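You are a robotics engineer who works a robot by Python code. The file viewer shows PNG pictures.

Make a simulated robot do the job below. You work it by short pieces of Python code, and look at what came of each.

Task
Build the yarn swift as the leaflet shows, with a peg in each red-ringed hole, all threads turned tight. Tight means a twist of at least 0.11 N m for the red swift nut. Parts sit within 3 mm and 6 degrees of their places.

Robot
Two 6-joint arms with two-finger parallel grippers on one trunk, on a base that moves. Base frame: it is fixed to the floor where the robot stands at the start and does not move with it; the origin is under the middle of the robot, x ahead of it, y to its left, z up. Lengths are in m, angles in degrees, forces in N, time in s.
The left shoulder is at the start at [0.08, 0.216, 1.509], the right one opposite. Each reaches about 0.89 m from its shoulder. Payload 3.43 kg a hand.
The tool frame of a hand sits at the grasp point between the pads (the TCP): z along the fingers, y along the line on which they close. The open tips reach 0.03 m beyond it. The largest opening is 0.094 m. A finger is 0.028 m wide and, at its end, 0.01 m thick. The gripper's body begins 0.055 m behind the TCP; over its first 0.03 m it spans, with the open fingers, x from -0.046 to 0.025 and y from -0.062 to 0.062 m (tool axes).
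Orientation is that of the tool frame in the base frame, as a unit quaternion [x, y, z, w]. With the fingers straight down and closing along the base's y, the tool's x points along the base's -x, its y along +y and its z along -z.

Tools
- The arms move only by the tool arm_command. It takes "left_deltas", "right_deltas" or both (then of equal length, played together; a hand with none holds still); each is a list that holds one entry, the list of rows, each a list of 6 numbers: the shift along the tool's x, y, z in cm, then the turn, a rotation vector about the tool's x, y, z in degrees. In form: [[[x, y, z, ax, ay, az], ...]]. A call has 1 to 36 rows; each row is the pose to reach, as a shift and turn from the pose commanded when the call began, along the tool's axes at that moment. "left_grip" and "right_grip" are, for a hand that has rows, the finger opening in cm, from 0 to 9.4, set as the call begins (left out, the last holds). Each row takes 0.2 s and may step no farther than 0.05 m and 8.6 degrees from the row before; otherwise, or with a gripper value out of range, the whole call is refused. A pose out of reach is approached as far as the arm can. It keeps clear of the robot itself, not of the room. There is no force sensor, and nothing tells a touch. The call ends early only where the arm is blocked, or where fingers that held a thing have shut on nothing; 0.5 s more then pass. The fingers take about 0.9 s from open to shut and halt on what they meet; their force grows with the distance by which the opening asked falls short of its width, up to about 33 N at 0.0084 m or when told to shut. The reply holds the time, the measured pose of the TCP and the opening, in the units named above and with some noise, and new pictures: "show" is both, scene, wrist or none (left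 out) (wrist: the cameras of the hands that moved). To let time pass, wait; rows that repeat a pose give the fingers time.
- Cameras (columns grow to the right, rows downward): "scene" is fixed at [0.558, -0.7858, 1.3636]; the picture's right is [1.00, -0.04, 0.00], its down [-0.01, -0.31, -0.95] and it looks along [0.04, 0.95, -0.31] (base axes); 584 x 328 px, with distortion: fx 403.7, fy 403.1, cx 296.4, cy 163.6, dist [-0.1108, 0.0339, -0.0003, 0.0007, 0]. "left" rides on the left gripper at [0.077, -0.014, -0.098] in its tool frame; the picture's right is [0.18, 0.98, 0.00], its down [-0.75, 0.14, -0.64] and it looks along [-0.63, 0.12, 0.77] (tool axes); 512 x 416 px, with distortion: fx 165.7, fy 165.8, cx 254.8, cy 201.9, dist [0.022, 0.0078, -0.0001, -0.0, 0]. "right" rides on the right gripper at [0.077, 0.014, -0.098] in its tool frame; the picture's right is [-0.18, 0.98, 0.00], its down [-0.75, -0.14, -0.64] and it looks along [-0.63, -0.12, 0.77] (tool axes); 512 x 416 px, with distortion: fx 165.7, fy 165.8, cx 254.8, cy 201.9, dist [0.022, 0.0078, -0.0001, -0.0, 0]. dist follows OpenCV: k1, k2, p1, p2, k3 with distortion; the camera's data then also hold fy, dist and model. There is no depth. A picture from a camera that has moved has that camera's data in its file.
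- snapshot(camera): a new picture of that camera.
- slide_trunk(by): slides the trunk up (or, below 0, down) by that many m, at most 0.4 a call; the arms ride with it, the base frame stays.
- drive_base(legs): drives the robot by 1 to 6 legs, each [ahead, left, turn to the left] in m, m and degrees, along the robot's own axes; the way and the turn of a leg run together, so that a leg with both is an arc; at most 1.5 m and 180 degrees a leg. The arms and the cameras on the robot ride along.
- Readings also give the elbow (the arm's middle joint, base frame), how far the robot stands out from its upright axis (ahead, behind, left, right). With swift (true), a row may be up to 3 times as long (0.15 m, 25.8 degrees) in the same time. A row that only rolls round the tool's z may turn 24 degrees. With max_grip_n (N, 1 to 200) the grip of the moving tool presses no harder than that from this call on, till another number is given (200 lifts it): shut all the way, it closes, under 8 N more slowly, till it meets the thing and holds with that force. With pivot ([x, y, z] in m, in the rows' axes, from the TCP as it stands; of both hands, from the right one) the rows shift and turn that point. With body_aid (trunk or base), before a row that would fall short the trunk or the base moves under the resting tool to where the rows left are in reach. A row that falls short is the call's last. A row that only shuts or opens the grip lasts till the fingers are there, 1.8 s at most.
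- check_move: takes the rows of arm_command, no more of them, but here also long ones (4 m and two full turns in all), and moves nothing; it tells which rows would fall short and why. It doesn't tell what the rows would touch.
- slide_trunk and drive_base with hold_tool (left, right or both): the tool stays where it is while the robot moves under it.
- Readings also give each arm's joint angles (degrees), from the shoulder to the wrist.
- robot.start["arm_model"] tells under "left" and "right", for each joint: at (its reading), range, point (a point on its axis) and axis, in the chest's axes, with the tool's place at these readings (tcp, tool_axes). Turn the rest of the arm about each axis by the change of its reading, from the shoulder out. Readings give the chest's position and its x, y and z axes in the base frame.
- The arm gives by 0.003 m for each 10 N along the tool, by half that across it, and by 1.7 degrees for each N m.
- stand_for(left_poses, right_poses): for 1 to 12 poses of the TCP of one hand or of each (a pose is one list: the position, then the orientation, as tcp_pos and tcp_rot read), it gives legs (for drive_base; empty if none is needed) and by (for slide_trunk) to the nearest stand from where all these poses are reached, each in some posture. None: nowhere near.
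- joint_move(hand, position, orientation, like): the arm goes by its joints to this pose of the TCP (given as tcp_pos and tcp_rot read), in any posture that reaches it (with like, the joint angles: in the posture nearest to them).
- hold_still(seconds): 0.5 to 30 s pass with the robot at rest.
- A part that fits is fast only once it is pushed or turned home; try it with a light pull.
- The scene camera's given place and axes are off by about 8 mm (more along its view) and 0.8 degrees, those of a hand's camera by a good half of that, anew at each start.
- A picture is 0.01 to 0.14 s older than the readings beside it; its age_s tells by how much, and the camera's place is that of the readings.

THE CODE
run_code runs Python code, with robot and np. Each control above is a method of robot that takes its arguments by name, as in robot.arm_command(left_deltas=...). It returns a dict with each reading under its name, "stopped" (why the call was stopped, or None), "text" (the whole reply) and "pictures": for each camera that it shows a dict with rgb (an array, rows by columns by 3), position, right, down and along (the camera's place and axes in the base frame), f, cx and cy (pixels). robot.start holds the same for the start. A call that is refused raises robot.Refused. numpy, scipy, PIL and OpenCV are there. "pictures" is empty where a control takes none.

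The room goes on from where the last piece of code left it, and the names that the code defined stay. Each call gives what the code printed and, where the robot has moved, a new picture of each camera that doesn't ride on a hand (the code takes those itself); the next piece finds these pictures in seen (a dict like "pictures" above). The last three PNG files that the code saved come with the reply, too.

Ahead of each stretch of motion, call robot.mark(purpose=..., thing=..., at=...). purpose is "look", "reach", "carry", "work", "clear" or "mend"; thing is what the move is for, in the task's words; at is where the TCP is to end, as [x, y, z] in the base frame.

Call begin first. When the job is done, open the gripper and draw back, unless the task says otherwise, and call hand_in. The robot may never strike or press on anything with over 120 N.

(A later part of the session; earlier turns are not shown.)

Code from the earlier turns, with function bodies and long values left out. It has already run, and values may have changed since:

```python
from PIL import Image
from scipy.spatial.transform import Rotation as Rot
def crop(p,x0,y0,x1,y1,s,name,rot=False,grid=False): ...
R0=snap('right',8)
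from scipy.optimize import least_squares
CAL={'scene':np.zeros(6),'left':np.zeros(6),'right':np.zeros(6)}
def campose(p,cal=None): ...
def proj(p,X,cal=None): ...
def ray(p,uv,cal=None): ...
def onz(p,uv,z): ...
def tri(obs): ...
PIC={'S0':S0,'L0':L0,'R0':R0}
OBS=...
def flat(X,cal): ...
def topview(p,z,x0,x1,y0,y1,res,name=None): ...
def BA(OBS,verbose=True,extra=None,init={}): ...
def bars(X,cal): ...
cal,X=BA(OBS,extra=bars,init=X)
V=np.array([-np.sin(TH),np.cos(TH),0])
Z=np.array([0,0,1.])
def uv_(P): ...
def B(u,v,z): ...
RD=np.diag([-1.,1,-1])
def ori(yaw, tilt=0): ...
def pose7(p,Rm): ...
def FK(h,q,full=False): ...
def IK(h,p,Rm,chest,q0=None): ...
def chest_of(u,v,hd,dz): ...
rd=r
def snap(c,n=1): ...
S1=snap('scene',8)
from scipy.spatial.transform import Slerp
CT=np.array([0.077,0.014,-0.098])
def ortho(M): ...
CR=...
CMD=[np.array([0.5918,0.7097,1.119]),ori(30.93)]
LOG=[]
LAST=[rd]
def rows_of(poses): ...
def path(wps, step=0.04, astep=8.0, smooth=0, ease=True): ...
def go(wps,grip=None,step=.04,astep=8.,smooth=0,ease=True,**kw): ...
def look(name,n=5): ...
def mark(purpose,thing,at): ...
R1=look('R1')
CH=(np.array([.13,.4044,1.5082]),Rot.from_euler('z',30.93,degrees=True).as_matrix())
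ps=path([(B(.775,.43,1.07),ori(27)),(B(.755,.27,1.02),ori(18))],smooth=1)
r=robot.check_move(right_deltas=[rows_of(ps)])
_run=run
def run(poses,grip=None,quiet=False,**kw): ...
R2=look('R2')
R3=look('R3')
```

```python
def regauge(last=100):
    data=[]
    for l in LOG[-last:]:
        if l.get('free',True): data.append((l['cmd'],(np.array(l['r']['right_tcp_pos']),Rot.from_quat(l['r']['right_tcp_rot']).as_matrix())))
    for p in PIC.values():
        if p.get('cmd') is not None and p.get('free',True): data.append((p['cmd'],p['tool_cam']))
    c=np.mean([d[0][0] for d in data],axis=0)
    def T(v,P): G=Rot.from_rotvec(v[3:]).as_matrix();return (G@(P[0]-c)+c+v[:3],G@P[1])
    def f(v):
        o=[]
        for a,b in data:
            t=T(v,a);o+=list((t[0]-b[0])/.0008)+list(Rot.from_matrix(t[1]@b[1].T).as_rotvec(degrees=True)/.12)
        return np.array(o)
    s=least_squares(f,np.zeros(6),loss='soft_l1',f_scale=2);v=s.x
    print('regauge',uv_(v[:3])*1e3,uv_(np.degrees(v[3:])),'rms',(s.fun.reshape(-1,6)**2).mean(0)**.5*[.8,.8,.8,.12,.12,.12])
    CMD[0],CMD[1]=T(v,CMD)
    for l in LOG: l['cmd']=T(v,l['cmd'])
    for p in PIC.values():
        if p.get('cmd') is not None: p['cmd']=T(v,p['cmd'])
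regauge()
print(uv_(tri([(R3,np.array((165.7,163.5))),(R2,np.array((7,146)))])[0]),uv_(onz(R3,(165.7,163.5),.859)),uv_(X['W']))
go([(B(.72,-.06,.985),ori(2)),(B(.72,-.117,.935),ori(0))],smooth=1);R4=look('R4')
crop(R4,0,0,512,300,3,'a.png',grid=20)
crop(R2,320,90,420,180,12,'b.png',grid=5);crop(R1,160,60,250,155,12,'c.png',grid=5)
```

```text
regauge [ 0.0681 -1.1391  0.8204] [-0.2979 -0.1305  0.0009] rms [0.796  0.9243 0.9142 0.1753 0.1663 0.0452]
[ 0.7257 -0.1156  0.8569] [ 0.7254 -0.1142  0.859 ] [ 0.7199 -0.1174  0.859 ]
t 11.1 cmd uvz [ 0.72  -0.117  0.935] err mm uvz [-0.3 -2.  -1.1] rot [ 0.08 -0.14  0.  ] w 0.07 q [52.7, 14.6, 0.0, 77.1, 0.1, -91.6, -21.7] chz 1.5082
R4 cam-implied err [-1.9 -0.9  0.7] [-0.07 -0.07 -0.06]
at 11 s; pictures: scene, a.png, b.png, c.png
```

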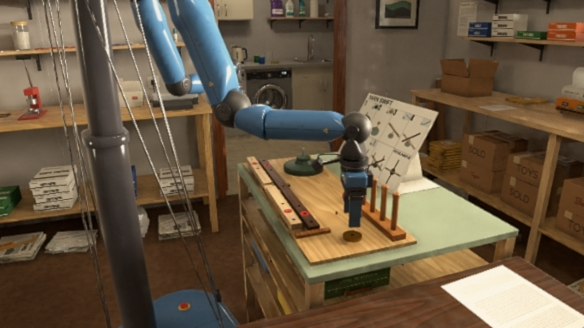

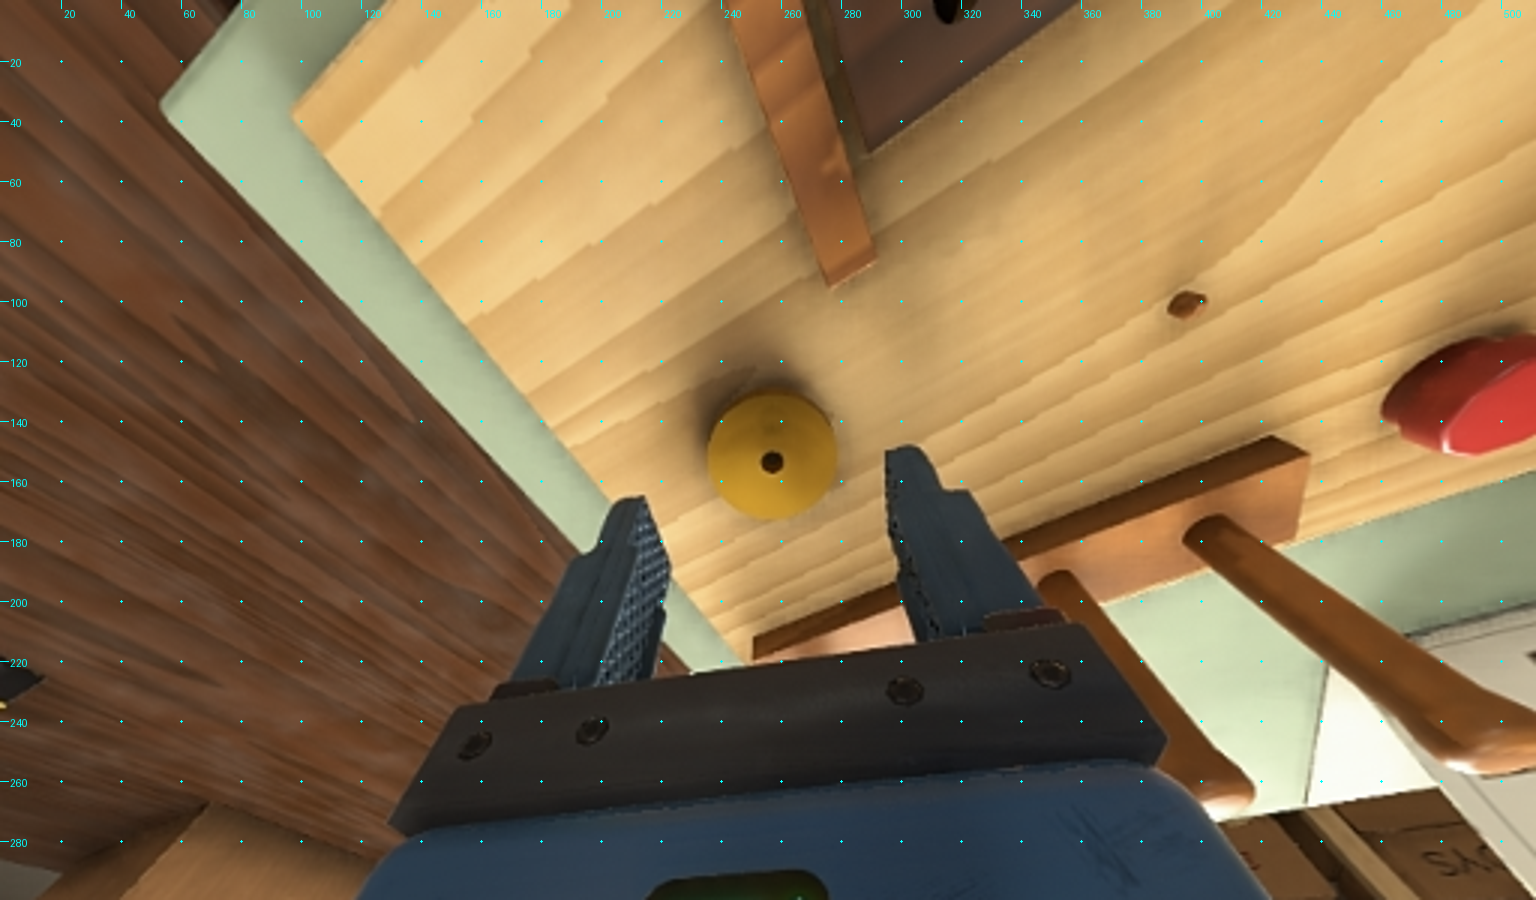

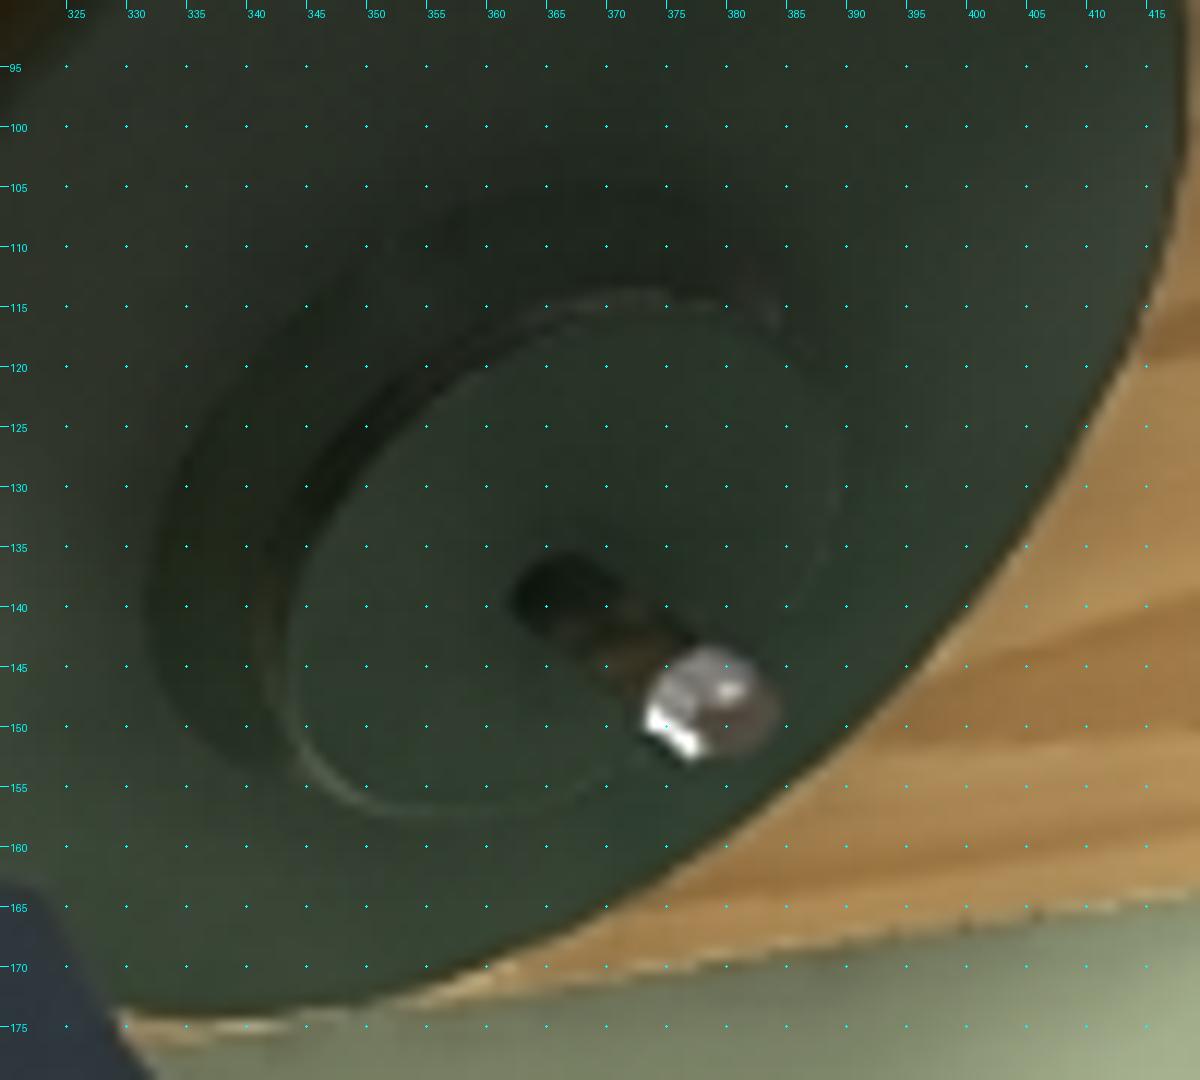

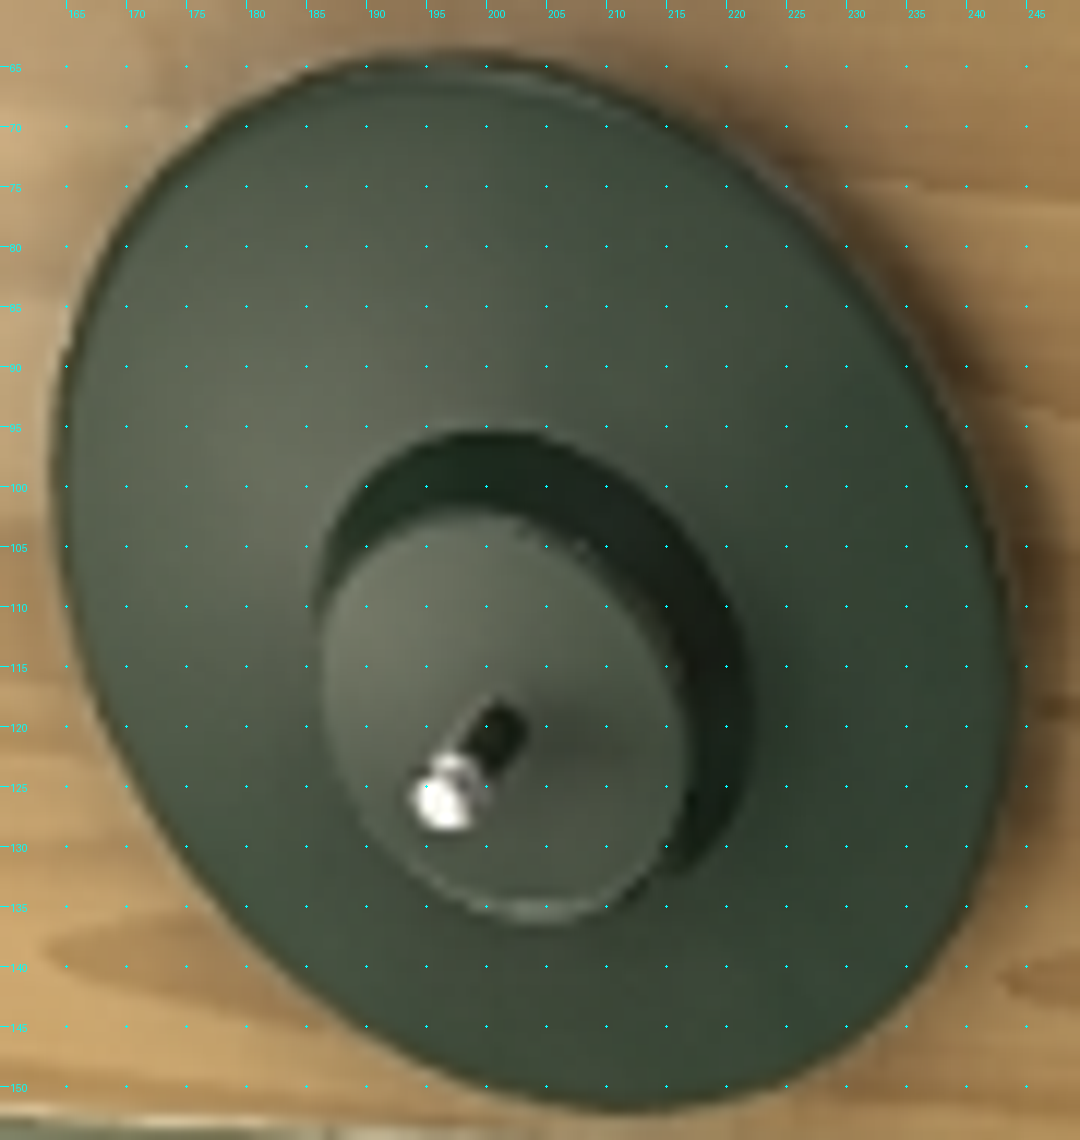

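```python
def multi(items,name,cols=3):
    ims=[]
    for it in items:
        crop(*it,'/tmp/_t.bmp',grid=5 if it[5]>=8 else 10);ims.append(Image.open('/tmp/_t.bmp').copy())
    w=max(i.width for i in ims);h=max(i.height for i in ims);rows=(len(ims)+cols-1)//cols
    o=Image.new('RGB',(w*min(cols,len(ims)),h*rows))
    for k,i in enumerate(ims): o.paste(i,(k%cols*w,k//cols*h))
    o.save(name)
multi([(R4,185,155,235,205,14),(R4,285,140,335,190,14),(R1,175,157,225,207,14),(R0,298,138,348,188,14)],'a.png',2)
multi([(R4,148,238,168,258,20),(R4,187,233,207,253,20),(R4,291,220,311,240,20),(R4,339,214,359,234,20)],'b.png',4)
```

```text
at 11 s; pictures: a.png, b.png
```

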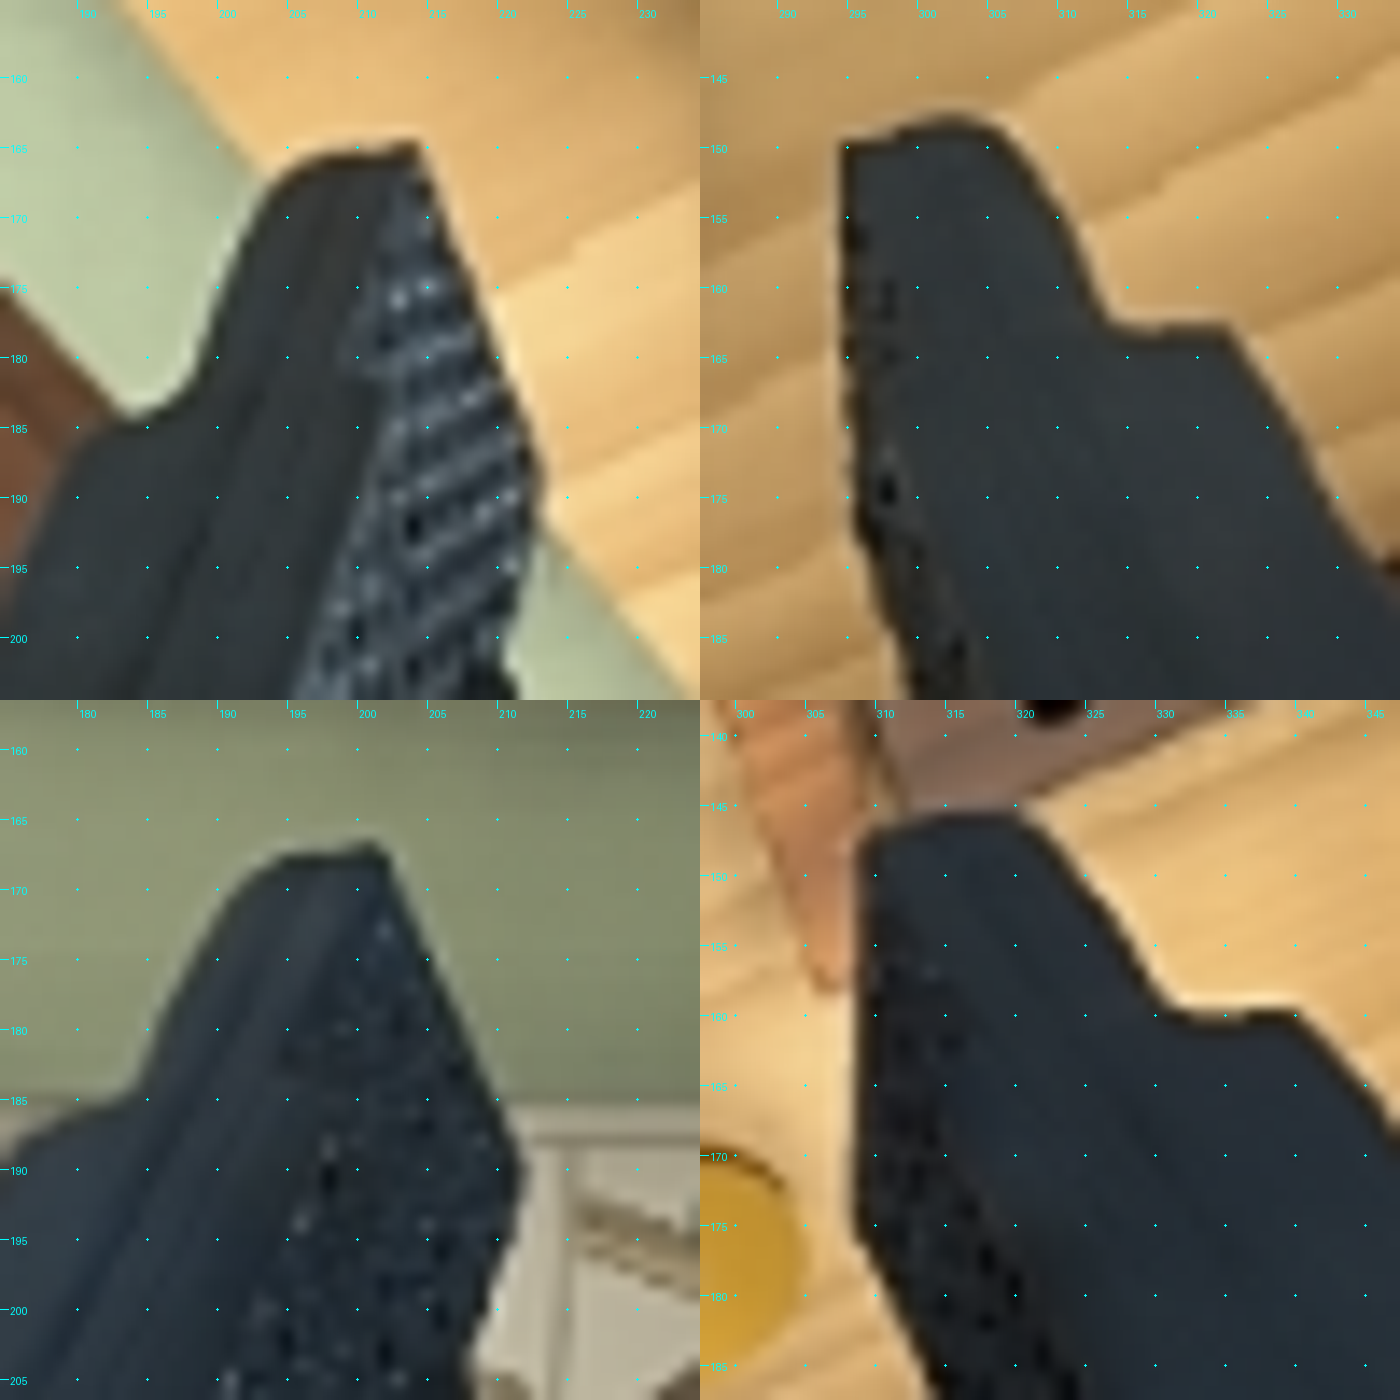

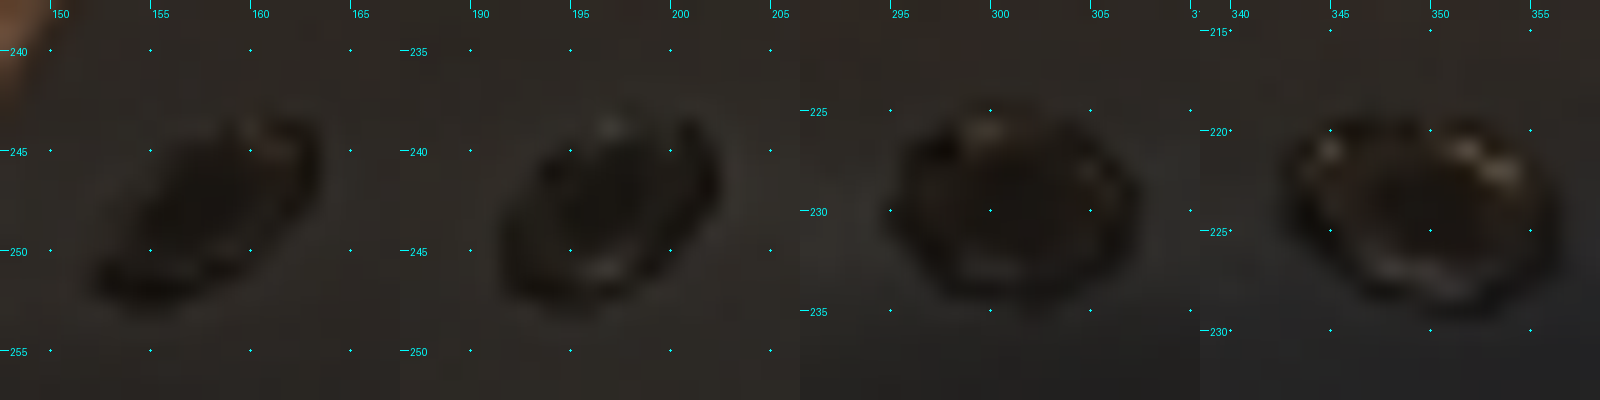

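```python
from scipy.ndimage import map_coordinates,gaussian_filter
from PIL import ImageDraw
def lin(p): return p['rgb'].astype(float)
def edges(p,uv,nrm,w=2.5,ch=None,sign=0):
    t=np.arange(-w-1,w+1.001,.1);im=lin(p)
    xs=uv[:,0,None]+nrm[:,0,None]*t;ys=uv[:,1,None]+nrm[:,1,None]*t
    prof=np.stack([map_coordinates(im[...,k],[ys,xs],order=3,mode='nearest') for k in range(3)],-1)
    g=prof[:,14:]-prof[:,:-14];tt=t[7:-7]
    s=np.linalg.norm(g,axis=-1) if ch is None else (g@np.array(ch,float)*sign if sign else abs(g@np.array(ch,float)))
    i=s.argmax(1);ok=(i>0)&(i<len(tt)-1)&(uv[:,0]>1)&(uv[:,0]<im.shape[1]-2)&(uv[:,1]>1)&(uv[:,1]<im.shape[0]-2)
    return uv+nrm*tt[i][:,None],s.max(1),ok
DBG=[]
def circ(p,c,r,w=2.5,ch=None,sign=0,arc=(0,360),n=48,nz=None,fixr=False,thr=8,it=3):
    c=np.array(c,float);nz=Z if nz is None else nz
    e1=np.cross(V,nz);e1/=np.linalg.norm(e1);e2=np.cross(nz,e1)
    arcs=arc if isinstance(arc,list) else [arc]
    a=np.radians(np.concatenate([np.linspace(x,y,n//len(arcs),endpoint=False) for x,y in arcs]))
    ring=lambda a:c+r*(np.cos(a)[:,None]*e1+np.sin(a)[:,None]*e2)
    for k in range(it):
        uv=proj(p,ring(a));tg=proj(p,ring(a+.01))-uv;nr=np.c_[tg[:,1],-tg[:,0]];nr/=np.linalg.norm(nr,axis=1)[:,None]
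        nr*=np.sign(((uv-proj(p,c))*nr).sum(1))[:,None]
        e,s,ok=edges(p,uv,nr,w if k==0 else min(w,1.3),ch,sign);ok&=s>thr;e=e[ok]
        def f(v):
            cc=c+v[0]*e1+v[1]*e2;rr=r if fixr else r+v[2]
            return ((proj(p,cc+rr*(np.cos(a[ok])[:,None]*e1+np.sin(a[ok])[:,None]*e2))-e)*nr[ok]).sum(1)
        so=least_squares(f,np.zeros(3),loss='cauchy',f_scale=.3,x_scale=.001)
        c=c+so.x[0]*e1+so.x[1]*e2;r=r if fixr else r+so.x[2]
    DBG.append((p,e,proj(p,ring(np.linspace(0,2*np.pi,60)))))
    return proj(p,c),c,r,float(np.median(abs(so.fun))),int(ok.sum())
def showdbg(name,size=300,cols=5):
    ims=[]
    for p,e,m in DBG:
        lo=np.floor(m.min(0)-5).astype(int);s=int(np.ceil((m.max(0)+5-lo).max()))
        im=Image.fromarray(p['rgb']).crop((lo[0],lo[1],lo[0]+s,lo[1]+s)).resize((size,size),Image.BICUBIC);d=ImageDraw.Draw(im);k=size/s
        d.line([tuple(x) for x in (m-lo+.5)*k],fill=(0,255,255))
        for x in (e-lo+.5)*k: d.ellipse([x[0]-1,x[1]-1,x[0]+1,x[1]+1],fill=(255,0,255))
        ims.append(im)
    o=Image.new('RGB',(size*min(cols,len(ims)),size*((len(ims)+cols-1)//cols)))
    for k,i in enumerate(ims): o.paste(i,(k%cols*size,k//cols*size))
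    o.save(name);DBG.clear()
def obs_c(k,n,uv0,z,r,**kw):
    p=PIC[k];o=circ(p,onz(p,uv0,z),r,**kw);OBS.setdefault(k,{})[n]=tuple(o[0]);print(k,n,o[0].round(2),uv_(o[1]),'d',round(o[2]*2000,2),round(o[3],2),o[4]);return o
RED=dict(ch=(1,-1,0),sign=-1);DARK=dict(ch=(1,1,1),sign=1,w=1.5)
obs_c('R2','Dc',(186,25.7),.875,.0043);obs_c('R2','Dm1',(57,54.7),.871,.0043,**DARK);obs_c('R2','Dm2',(15.5,62),.87,.0043,**DARK)
obs_c('R2','W',(7,146),.859,.025,arc=(-60,100));obs_c('R2','N',(166,179),.8725,.016,arc=(-150,70))
obs_c('R3','Lm3',(167,22.5),.869,.0043,**DARK);obs_c('R3','Dm3',(172,85.5),.869,.0043,**DARK);obs_c('R3','Dm2',(208.5,64.5),.87,.012,**RED);obs_c('R3','Dm1',(251,39.5),.871,.0043);obs_c('R3','W',(165.7,163.5),.859,.0043,**DARK)
obs_c('R4','W',(257,153.5),.859,.0043,**DARK);obs_c('R4','Wo',(257,153.5),.859,.025,arc=(-110,80))
obs_c('R1','H',(201,120),.897,.026,arc=(-100,100));obs_c('R1','H2',(201,120),.897,.025);obs_c('R2','H2',(365.5,138.7),.897,.025,thr=3)
showdbg('a.png')
multi([(R1,268,148,288,168,15),(R1,90,20,110,40,15),(R1,18,124,38,144,15),(R1,240,10,260,30,15),(R1,106,197,126,217,15),
(R2,427,151,447,171,15),(R2,236,54,256,74,15),(R2,140,178,160,198,15),(R2,94,134,114,154,15),(R2,0,98,20,118,15),
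(R3,26,69,46,89,15),(R3,270,166,290,186,15),(R3,275,182,295,202,15),(R3,238,131,258,151,15),(R3,161,115,181,135,15),
(R4,87,28,107,48,15),(R4,419,140,439,160,15),(R4,422,168,442,188,15),(R4,385,91,405,111,15),(R4,273,80,293,100,15)],'b.png',5)
```

```text
R2 Dc [185.99  26.34] [0.6462 0.2188 0.875 ] d 9.61 0.11 48
R2 Dm1 [56.99 55.04] [0.6464 0.0701 0.871 ] d 9.55 0.09 48
R2 Dm2 [15.65 62.13] [0.6466 0.0208 0.87  ] d 9.8 0.1 48
R2 W [  7.23 146.02] [ 0.7252 -0.1118  0.859 ] d 48.73 0.08 48
R2 N [165.13 180.69] [0.8137 0.0978 0.8725] d 30.78 0.2 46
R3 Lm3 [167.19  22.69] [ 0.6087 -0.0016  0.869 ] d 9.58 0.09 48
R3 Dm3 [171.98  85.68] [ 0.6478 -0.0307  0.869 ] d 9.6 0.08 48
R3 Dm2 [208.4   64.73] [0.6475 0.0184 0.87  ] d 24.49 0.02 48
R3 Dm1 [250.87  40.04] [0.6476 0.0677 0.871 ] d 10.0 0.11 48
R3 W [165.7  163.65] [ 0.7257 -0.1144  0.859 ] d 8.6 0.05 48
R4 W [256.98 153.75] [ 0.723  -0.1161  0.859 ] d 8.45 0.1 48
R4 Wo [257.01 153.73] [ 0.723 -0.116  0.859] d 48.7 0.1 45
R1 H [201.59 121.22] [0.7861 0.4131 0.897 ] d 52.81 0.12 48
R1 H2 [201.45 120.71] [0.7853 0.413  0.897 ] d 53.9 0.18 48
R2 H2 [365.56 137.5 ] [0.783  0.4132 0.897 ] d 53.89 0.21 40
at 11 s; pictures: a.png, b.png
```

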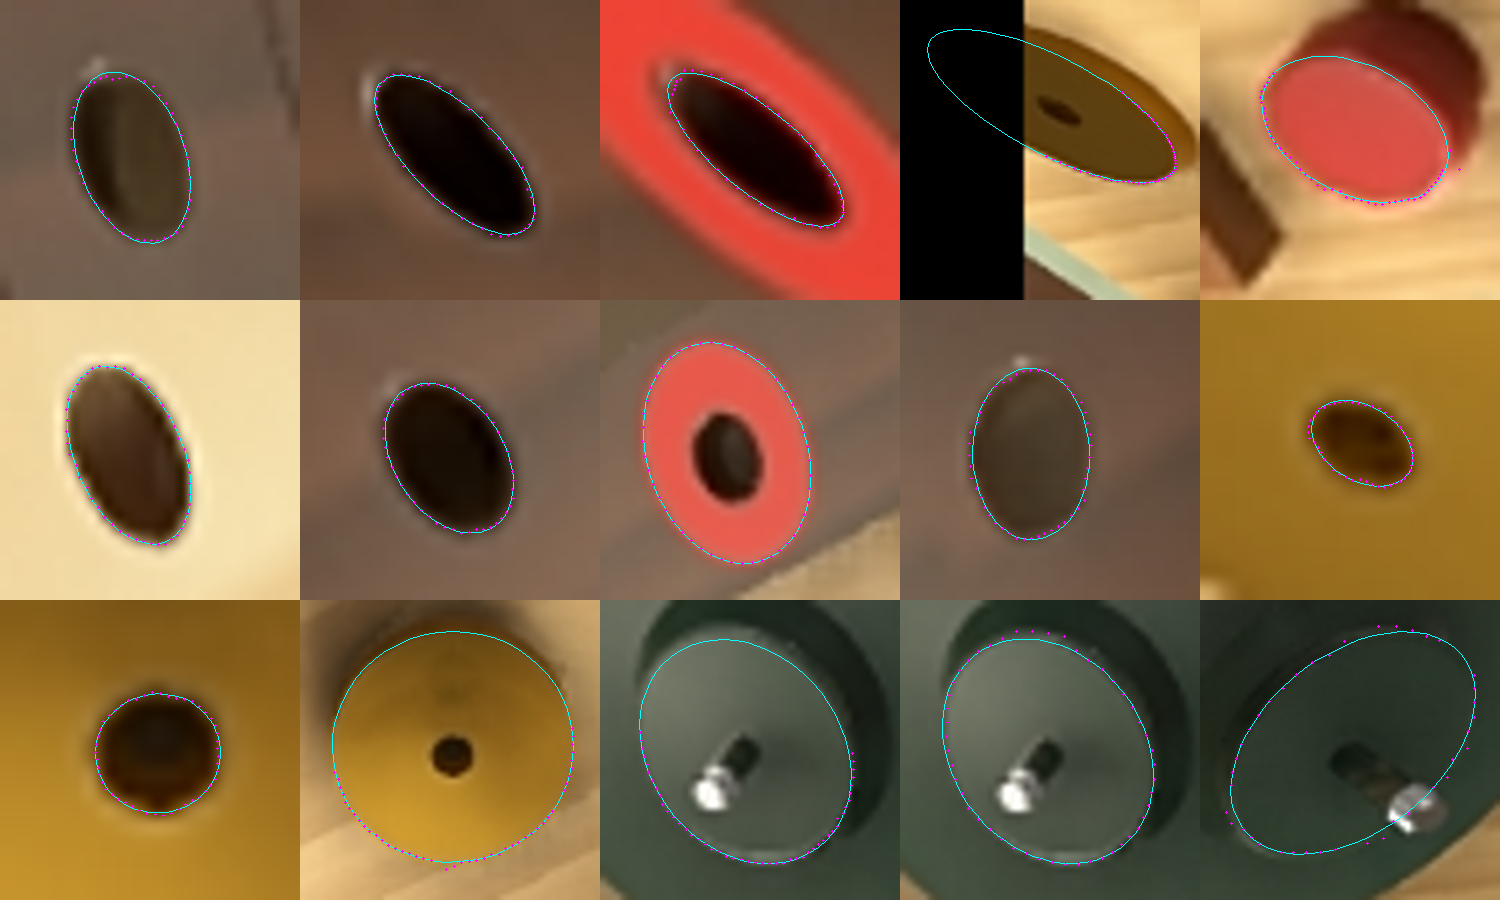

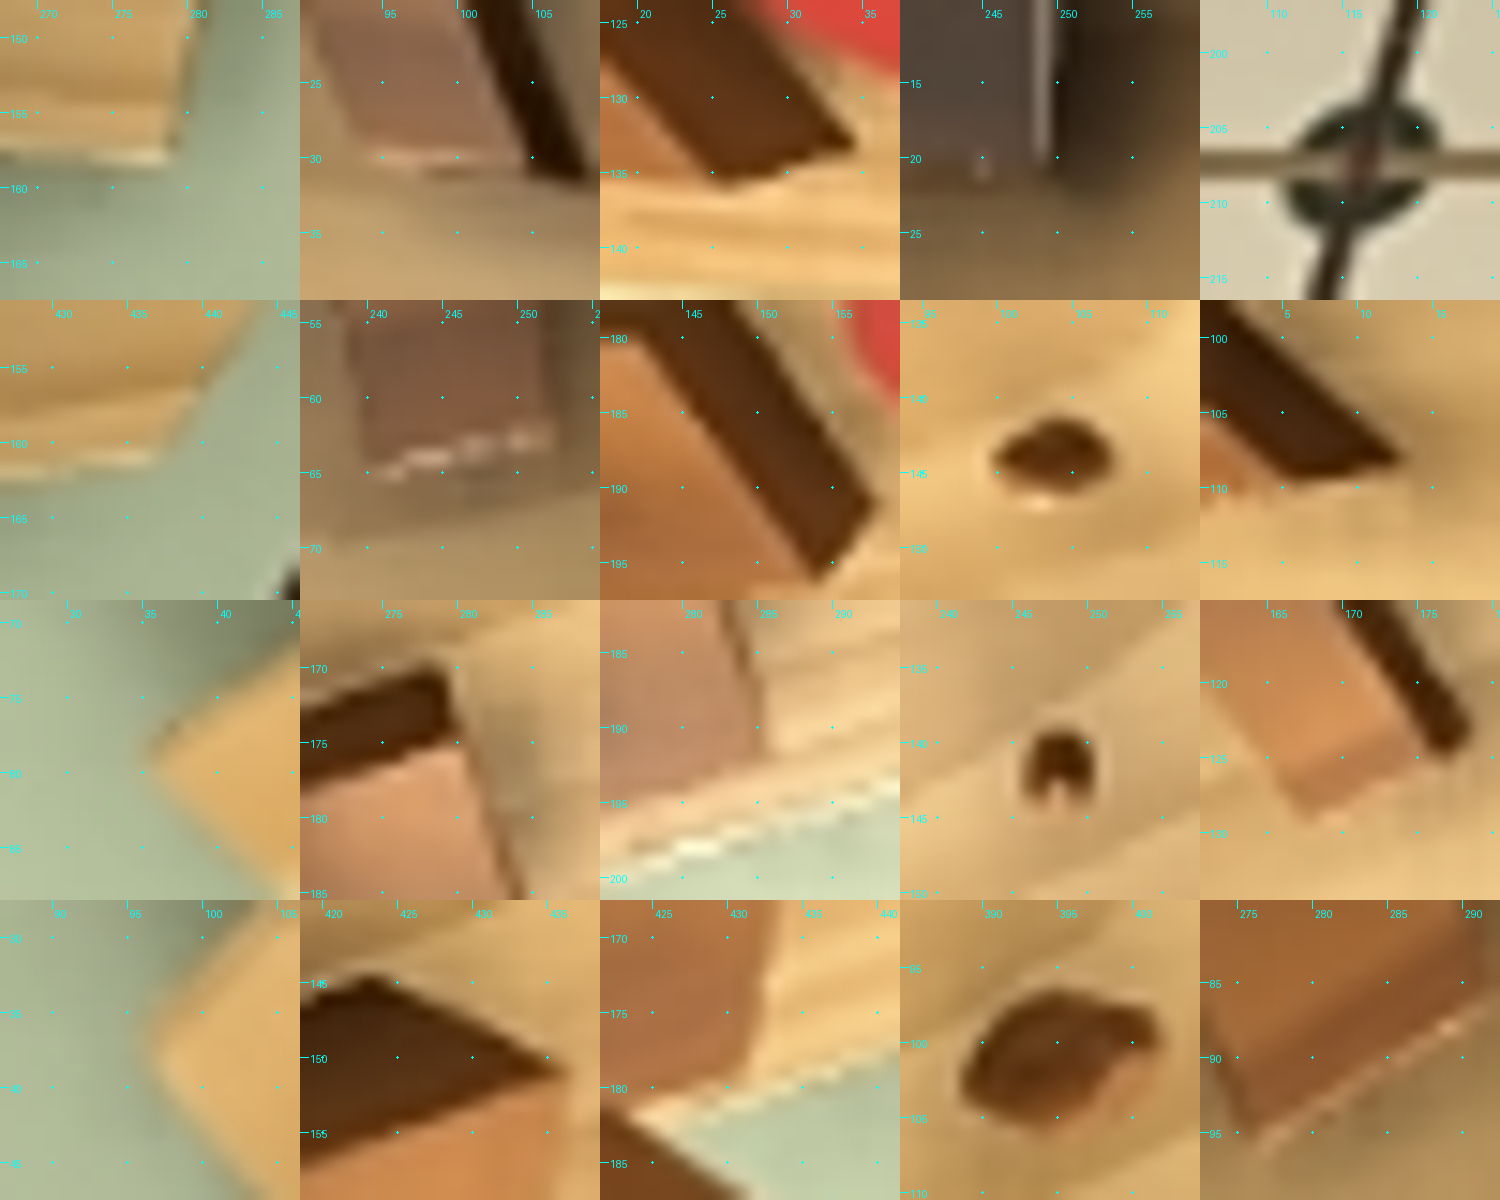

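```python
OBS['R1'].update(bc3=(279.0,158.8),bt1=(93.7,30.7),bt2=(104.8,31.3),rk1=(25.7,136.0),rk2=(35.0,133.3),f1=(116.3,207.5),T=(196.4,125.9))
OBS['R2'].update(bc3=(437.3,161.5),bt1=(240.3,65.6),bt2=(252.6,63.2),rk1=(154.2,196.7),rk2=(158.2,191.3),be1=(5.8,109.8),be2=(13.4,108.3),T=(380.8,149.3))
OBS['R3'].update(bc1=(35.0,79.3),rk3=(280.3,175.0),rk4=(278.9,169.6),rk1=(285.6,192.0),be1=(176.8,125.5),be2=(178.7,123.3),be3=(167.6,129.8))
OBS['R4'].update(bc1=(96.2,38.5),rk3=(436.5,151.0),rk4=(423.3,144.2),rk1=(431.5,179.3),be3=(276.2,96.2),be1=(292.0,87.0))
OBS['R1'].pop('H');OBS['R4'].pop('Wo')
OBS['S0'].update(T=(302.9,147.3),H2=(302.6,156.3))
FING=[(-.035,1,(214.2,164.4)),(-.035,-1,(223.4,189.2)),(.035,1,(294.3,149.5)),(.035,-1,(295.3,177.3)),(-.04695,1,(202.0,166.4)),(-.04695,-1,(212.5,190.7)),(.04695,1,(308.6,146.9)),(.04695,-1,(308.3,175.3))]
SCR=np.array([(157.8,248.0),(196.8,242.7),(301.3,229.8),(349.6,223.8)])
def at_tool(p,T):
    q=dict(p);M=T[1]@CR;q['position']=T[0]+T[1]@CT;q['right'],q['down'],q['along']=M.T;return q
TOOLCAM=at_tool(R4,(np.zeros(3),np.eye(3)))
def dpose(T,v): return (T[0]+v[:3],Rot.from_rotvec(v[3:]).as_matrix()@T[1])
def pdiff(A,Bq): return np.r_[A[0]-Bq[0],Rot.from_matrix(A[1]@Bq[1].T).as_rotvec()]
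def reading(r): return (np.array(r['right_tcp_pos']),Rot.from_quat(r['right_tcp_rot']).as_matrix())
def prior(p):
    Ts=[p['tool_cam'],reading(p['r'])];sg=[np.r_[[.0009]*3,[.002]*3]]*2
    if p.get('cmd') is not None and p.get('free',True): Ts.append(p['cmd']);sg=sg+[np.r_[[.0008]*3,[.002]*3]]
    w=1/np.array(sg)**2;d=np.array([pdiff(T,Ts[0]) for T in Ts])
    return dpose(Ts[0],(w*d).sum(0)/w.sum(0)),w.sum(0)**-.5
def BA2(keys,init,extra=None,verbose=True,fing=True):
    O={k:OBS[k] for k in keys}
    names=[n for n in sorted({n for o in O.values() for n in o}) if sum(n in o for o in O.values())>1 or n in init]
    X0=[init[n] if n in init else tri([(PIC[k],np.array(o[n])) for k,o in O.items() if n in o])[0] for n in names]
    mv=[k for k in keys if 'tool_cam' in PIC[k]];pr={k:prior(PIC[k]) for k in mv}
    if 'R0' in keys: mv.append('R0');pr['R0']=((np.array([.5531,.0248,1.1187]),RD),np.r_[[.002,.002,.001],[.002,.002,.004]])
    sig=np.r_[[.006,.006,.01],[.014]*3,[.004]*3,[.009]*3,[.003]*3,[.009]*3]
    n0=18+7;n1=n0+6*len(mv);UV={k:([n for n in o if n in names]) for k,o in O.items()};UVv={k:np.array([O[k][n] for n in UV[k]]) for k in O}
    def un(v):
        cal={'scene':v[:6],'left':v[6:12],'right':v[12:18]};T={k:dpose(pr[k][0],v[n0+6*i:n0+6*i+6]) for i,k in enumerate(mv)}
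        return cal,T,dict(zip(names,v[n1:].reshape(-1,3)))
    def fres(v,cal):
        hx,x0,z0,sx,sz,y1,y2=v[18:25]
        a=proj(TOOLCAM,[(x0+s*hx,y,z0) for y,s,_ in FING],cal)-np.array([f[2] for f in FING])
        b=proj(TOOLCAM,[(sx,-y2,sz),(sx,-y1,sz),(sx,y1,sz),(sx,y2,sz)],cal)-SCR
        return np.r_[a.ravel()/.35,b.ravel()/.4]*(1 if fing else 1e-3),np.array([(hx-.014)/.002,x0/.0003,(z0-.03)/.0005,(sx-.022)/.004])
    def f(v):
        cal,T,X=un(v);res=[v[:18]/sig]+list(fres(v,cal))+[v[n0+6*i:n0+6*i+6]/pr[k][1] for i,k in enumerate(mv)]
        for k in O:
            p=at_tool(PIC[k],T[k]) if k in T else PIC[k]
            if UV[k]: res.append(((proj(p,[X[n] for n in UV[k]],cal)-UVv[k])/0.25).ravel())
        if extra: res.append(np.array(extra(X,cal)))
        return np.concatenate(res)
    s=least_squares(f,np.r_[CAL['scene'],CAL['left'],CAL['right'],.014,0,.03,.022,-.06,.02,.04,np.zeros(6*len(mv)),np.ravel(X0)],loss='soft_l1',f_scale=1.5,x_scale=0.001)
    v=s.x;cal,T,X=un(v);sd=np.sqrt(np.diag(np.linalg.pinv(s.jac.T@s.jac,1e-18)))
    for i,c in enumerate(cal): print(c,cal[c][:3]*1e3,np.degrees(cal[c][3:]),'sd',sd[6*i:6*i+3]*1e3,np.degrees(sd[6*i+3:6*i+6]))
    print('fing',v[18:25],(fres(v,cal)[0]*.35).round(1))
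    for i,k in enumerate(mv):
        ref=PIC[k].get('cmd') or pr[k][0];d=pdiff(T[k],ref);print(k,'vs cmd',(uv_(d[:3])*1e3).round(1),uv_(np.degrees(d[3:])).round(2))
    if verbose:
        for i,n in enumerate(names):
            if verbose is True or n in verbose: print(n,uv_(X[n]),'sd',(sd[n1+3*i:n1+3+3*i]*1e3).round(1),{k:tuple((proj(at_tool(PIC[k],T[k]) if k in T else PIC[k],X[n],cal)-o[n]).round(1).tolist()) for k,o in O.items() if n in o})
    return cal,T,X
def bars2(X,cal):
    e=[X['bc1'][2]-X['bc3'][2],X['rk2'][2]-X['bc3'][2],X['rk4'][2]-X['bc1'][2],X['be2'][2]-X['bc1'][2],X['rk1'][2]-X['rk3'][2]]+[X[n][2]-X['be1'][2] for n in ['bt1','bt2','be3']]
    return np.r_[bars(X,cal),np.array(e)/.0006]
regauge()
KEYS=['S0','L0','R0','R1','R2','R3','R4']
cal,T,X2=BA2(KEYS,X,bars2)
```

```text
regauge [-0.3185 -0.4759 -0.0497] [-0.0068 -0.0345 -0.0248] rms [0.9204 1.0808 0.9228 0.155  0.149  0.0343]
scene [  2.8304  10.1561 -12.0619] [-0.5621 -0.6897  0.4702] sd [2.6864 2.62   2.9865] [0.1135 0.1259 0.1868]
left [-0.4125  1.5816 -2.0667] [0.2607 0.3042 0.4033] sd [1.0052 1.4738 1.0038] [0.302  0.1472 0.1164]
right [-0.1963  5.0525 -3.3922] [-0.3689 -0.2679  0.3727] sd [0.2513 0.6538 0.6292] [0.1917 0.0777 0.0662]
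fing [ 0.0137  0.      0.0301  0.0226 -0.0614  0.0217  0.0395] [ 0.1 -0.1  0.5 -0.2 -0.2  0.1 -0.1  0.  -0.5  0.3 -0.   0.2  0.2 -0.1 -0.  -0.1  0.  -0.1 -0.   0.1 -0.  -0.1  0.   0.1]
R1 vs cmd [-0.   0.9  0.4] [0.3  0.13 0.02]
R2 vs cmd [ 0.2  0.4 -0.7] [-0.08 -0.1   0.01]
R3 vs cmd [ 0.5 -0.5  0.4] [-0.05  0.09  0.  ]
R4 vs cmd [-0.5 -0.5 -0.1] [ 0.01 -0.05 -0.05]
R0 vs cmd [1.6 0.8 0.3] [-0.   -0.03  0.01]
Dc [0.6454 0.2159 0.8764] sd [0.6 0.5 1. ] {'S0': (0.0, -0.0), 'L0': (0.1, 0.3), 'R0': (-0.0, -0.1), 'R2': (-0.0, -0.0)}
Dm1 [0.6453 0.0663 0.8718] sd [0.6 0.4 0.9] {'S0': (-0.1, -0.1), 'R0': (-0.0, -0.1), 'R2': (0.0, 0.1), 'R3': (-0.0, -0.0)}
Dm2 [0.6452 0.0164 0.8703] sd [0.6 0.4 0.9] {'S0': (-0.1, 0.1), 'L0': (-0.0, -0.1), 'R0': (-0.0, 0.0), 'R2': (0.0, -0.1), 'R3': (0.1, 0.2)}
Dm3 [ 0.6452 -0.0334  0.8687] sd [0.6 0.5 0.9] {'S0': (-0.0, 0.2), 'L0': (-0.2, 0.1), 'R0': (0.0, 0.0), 'R3': (0.0, -0.1)}
Dp1 [0.6457 0.3655 0.8811] sd [0.8 0.8 1.2] {'S0': (-0.1, -0.1), 'L0': (-0.0, -0.1)}
Dp2 [0.6457 0.4154 0.8826] sd [0.8 0.8 1.3] {'S0': (0.1, 0.3), 'L0': (-0.1, 0.1)}
Dp3 [0.6459 0.4652 0.8841] sd [0.9 1.  1.4] {'L0': (0.1, -0.1)}
H2 [0.7828 0.4098 0.9003] sd [0.8 0.6 1. ] {'S0': (0.1, 0.0), 'R1': (0.1, -0.7), 'R2': (0.0, 0.3)}
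Lm1 [0.6059 0.0959 0.8726] sd [0.6 0.5 1. ] {'S0': (0.1, -0.0), 'L0': (-0.0, -0.1), 'R0': (-0.0, -0.0)}
Lm2 [0.6058 0.046  0.8708] sd [0.6 0.5 1. ] {'S0': (0.1, 0.1), 'L0': (-0.0, 0.1), 'R0': (0.1, -0.1)}
Lm3 [ 0.6057 -0.0038  0.8691] sd [0.6 0.5 1. ] {'S0': (0.0, -0.3), 'L0': (0.0, -0.1), 'R0': (-0.1, 0.0), 'R3': (0.0, 0.0)}
Lp1 [0.606  0.395  0.8826] sd [0.8 0.8 1.3] {'S0': (-0.0, -0.2), 'L0': (0.0, 0.0)}
Lp2 [0.606  0.4449 0.8843] sd [0.9 0.9 1.4] {'L0': (-0.0, 0.0)}
Lp3 [0.6061 0.4948 0.886 ] sd [1.  1.  1.4] {'L0': (-0.0, -0.0)}
N [0.8128 0.0947 0.8737] sd [0.8 0.5 1. ] {'S0': (-0.2, 0.1), 'R0': (0.0, 0.4), 'R2': (0.0, -0.1)}
T [0.7833 0.4097 0.9354] sd [0.7 0.5 1. ] {'S0': (-0.1, -0.1), 'R1': (-0.1, 0.4), 'R2': (-0.0, -0.2)}
W [ 0.724  -0.1188  0.8576] sd [0.7 0.5 0.9] {'S0': (0.0, 0.2), 'L0': (0.2, -0.1), 'R0': (0.2, 0.1), 'R2': (-0.1, -0.2), 'R3': (0.0, 0.0), 'R4': (0.0, 0.1)}
bc1 [ 0.5845 -0.1889  0.8494] sd [0.7 0.7 0.9] {'S0': (0.2, -0.1), 'R0': (-0.0, -0.1), 'R3': (-0.1, 0.1), 'R4': (0.0, -0.1)}
bc3 [0.8734 0.5681 0.8495] sd [1.2 1.  1. ] {'R1': (-0.0, -0.1), 'R2': (0.0, 0.0)}
be1 [ 0.683  -0.0624  0.8595] sd [0.6 0.4 0.9] {'R2': (-0.0, 0.4), 'R3': (-0.1, 0.1), 'R4': (0.0, -0.2)}
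be2 [ 0.6823 -0.0628  0.8497] sd [0.7 0.7 1. ] {'R2': (0.1, 0.1), 'R3': (-0.2, -0.1)}
be3 [ 0.6827 -0.0775  0.8598] sd [0.6 0.5 1. ] {'R3': (0.1, -0.2), 'R4': (-0.1, 0.1)}
bt1 [0.6836 0.2617 0.8594] sd [0.7 0.5 1. ] {'R1': (0.0, -0.5), 'R2': (0.1, 0.3)}
bt2 [0.6835 0.2768 0.8597] sd [0.7 0.5 1. ] {'R1': (0.0, 0.4), 'R2': (-0.1, -0.3)}
f1 [1.0081 0.1567 0.8979] sd [1.1 0.7 1.2] {'S0': (-0.0, 0.2), 'R0': (0.0, 0.1), 'R1': (-0.0, 0.0)}
f2 [1.0306 0.1579 0.9366] sd [1.7 1.8 1.7] {'S0': (0.0, -0.1), 'R0': (-0.0, -0.1)}
f3 [0.9847 0.1549 0.8608] sd [1.7 1.8 1.9] {'S0': (-0.1, 0.2), 'R0': (0.1, 0.2)}
f4 [1.0592 0.1595 0.988 ] sd [1.9 1.9 1.6] {'S0': (0.0, -0.1), 'R0': (-0.0, -0.1)}
f5 [1.1305 0.1034 1.1017] sd [2.1 1.8 1.6] {'S0': (-0.0, 0.0), 'R0': (0.0, 0.0)}
f6 [1.0866 0.1312 1.0291] sd [2.  1.8 1.6] {'S0': (0.0, -0.2), 'R0': (-0.0, -0.1)}
f7 [1.0594 0.189  0.9903] sd [1.9 2.  1.6] {'S0': (0.0, -0.0), 'R0': (-0.0, -0.0)}
peg1 [ 0.8275 -0.1443  0.9664] sd [1.  1.  1.1] {'S0': (-0.0, 0.1), 'L0': (0.0, 0.1)}
peg2 [ 0.8279 -0.0891  0.9663] sd [1.  1.  1.1] {'S0': (0.1, -0.1), 'L0': (-0.0, -0.1)}
pin0 [0.7421 0.0198 0.85  ] sd [0.9 0.9 1.2] {'S0': (-0.1, 0.2), 'R0': (0.1, 0.1)}
rk1 [0.8472 0.0494 0.8673] sd [0.8 0.5 0.9] {'R1': (-0.0, -0.1), 'R2': (0.0, -0.1), 'R3': (0.5, 0.4), 'R4': (-0.1, -0.1)}
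rk2 [0.8475 0.0489 0.8496] sd [1.2 0.9 1.1] {'R1': (0.0, 0.0), 'R2': (-0.1, -0.0)}
rk3 [0.8084 0.0497 0.8668] sd [0.8 0.6 1. ] {'R3': (-0.1, -0.1), 'R4': (0.1, 0.1)}
rk4 [0.8077 0.0497 0.8494] sd [0.9 0.6 1. ] {'R3': (-0.0, -0.3), 'R4': (0.0, 0.2)}
at 11 s; pictures: none, as the robot has not moved
```

```python
CAL.update(cal);X=X2;TP=dict(T)
pw=B(.7243,-.1185,.8812)
mark('reach','washer',pw)
go([(pw+.015*Z,ori(0)),(pw,ori(0),.01)],step=.025,grip=6.2)
R5=look('R5')
run([(pw,ori(0))],grip=0,max_grip_n=20)
R6=look('R6')
obs_c('R5','W',proj(R5,X['W']),.8576,.0043,**DARK);obs_c('R6','Wg',proj(R6,X['W']),.8576,.0043,**DARK);DBG.clear()
multi([(R5,170,110,340,240,5),(R6,170,110,340,240,5)],'a.png',2)
```

```text
t 12.3 cmd uvz [ 0.7243 -0.1185  0.8812] err mm uvz [ 2.  -0.3  0.3] rot [-0.03 -0.11  0.  ] w 0.062 q [52.3, 17.4, 0.0, 63.6, 0.1, -80.9, -21.3] chz 1.5082
R5 cam-implied err [2.  0.3 1.4] [-0.07 -0.01 -0.05]
t 13.5 cmd uvz [ 0.7243 -0.1185  0.8812] err mm uvz [-1.  -1.2  1.5] rot [0. 0. 0.] w 0.0473 q [52.3, 17.2, 0.0, 63.8, 0.0, -81.0, -21.3] chz 1.5082
R6 cam-implied err [ 0.5 -1.3  0.2] [-0.06 -0.08 -0.14]
R5 W [255.52 173.17] [ 0.7254 -0.1182  0.8576] d 8.87 0.08 48
R6 Wg [255.69 173.93] [ 0.724  -0.1197  0.8576] d 8.71 0.08 48
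at 14 s; pictures: scene, a.png
```

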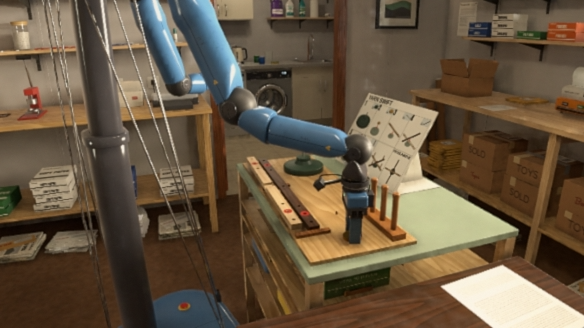

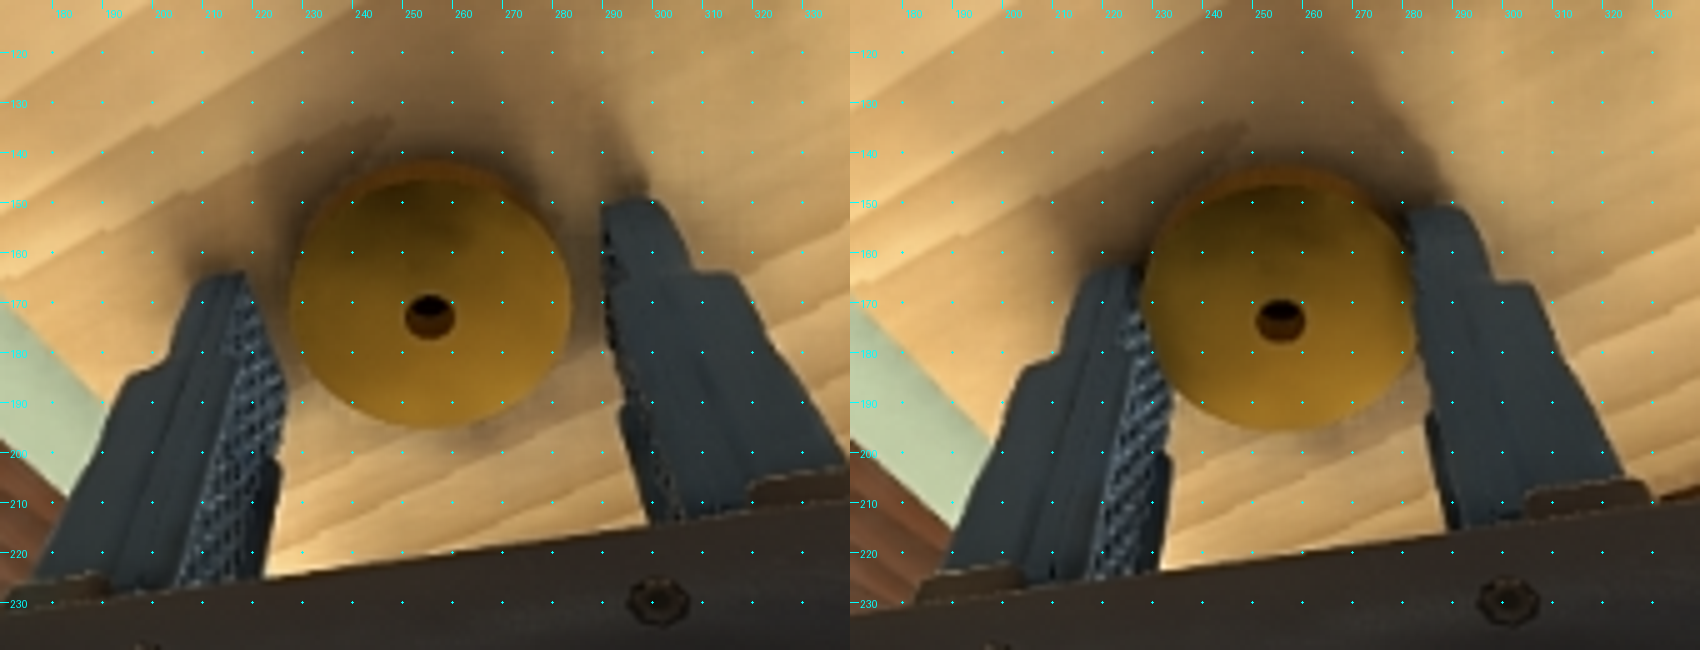

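```python
R6['free']=False;LOG[-1]['free']=False
SP=B(.7832,.4097,0)
mark('carry','washer',SP+.932*Z)
go([(pw+.03*Z,ori(0),.015),(B(.724,-.06,.96),ori(6)),(B(.728,.12,1.0),ori(25)),(B(.77,.35,1.035),ori(52)),(SP+1.04*Z,ori(59))],smooth=.9,step=.045)
R7=look('R7')
crop(R7,0,0,512,300,3,'a.png',grid=20);crop(R7,195,80,315,210,9,'b.png',grid=5)
```

```text
t 17.2 cmd uvz [0.7832 0.4097 1.04  ] err mm uvz [ 1.8 -0.4  2.4] rot [0.11 0.02 0.33] w 0.0458 q [-17.1, 21.7, 0.0, 86.0, 0.1, -107.7, -11.2] chz 1.5082
R7 cam-implied err [1.1 0.2 2.7] [ 0.09 -0.05  0.28]
at 17 s; pictures: scene, a.png, b.png
```

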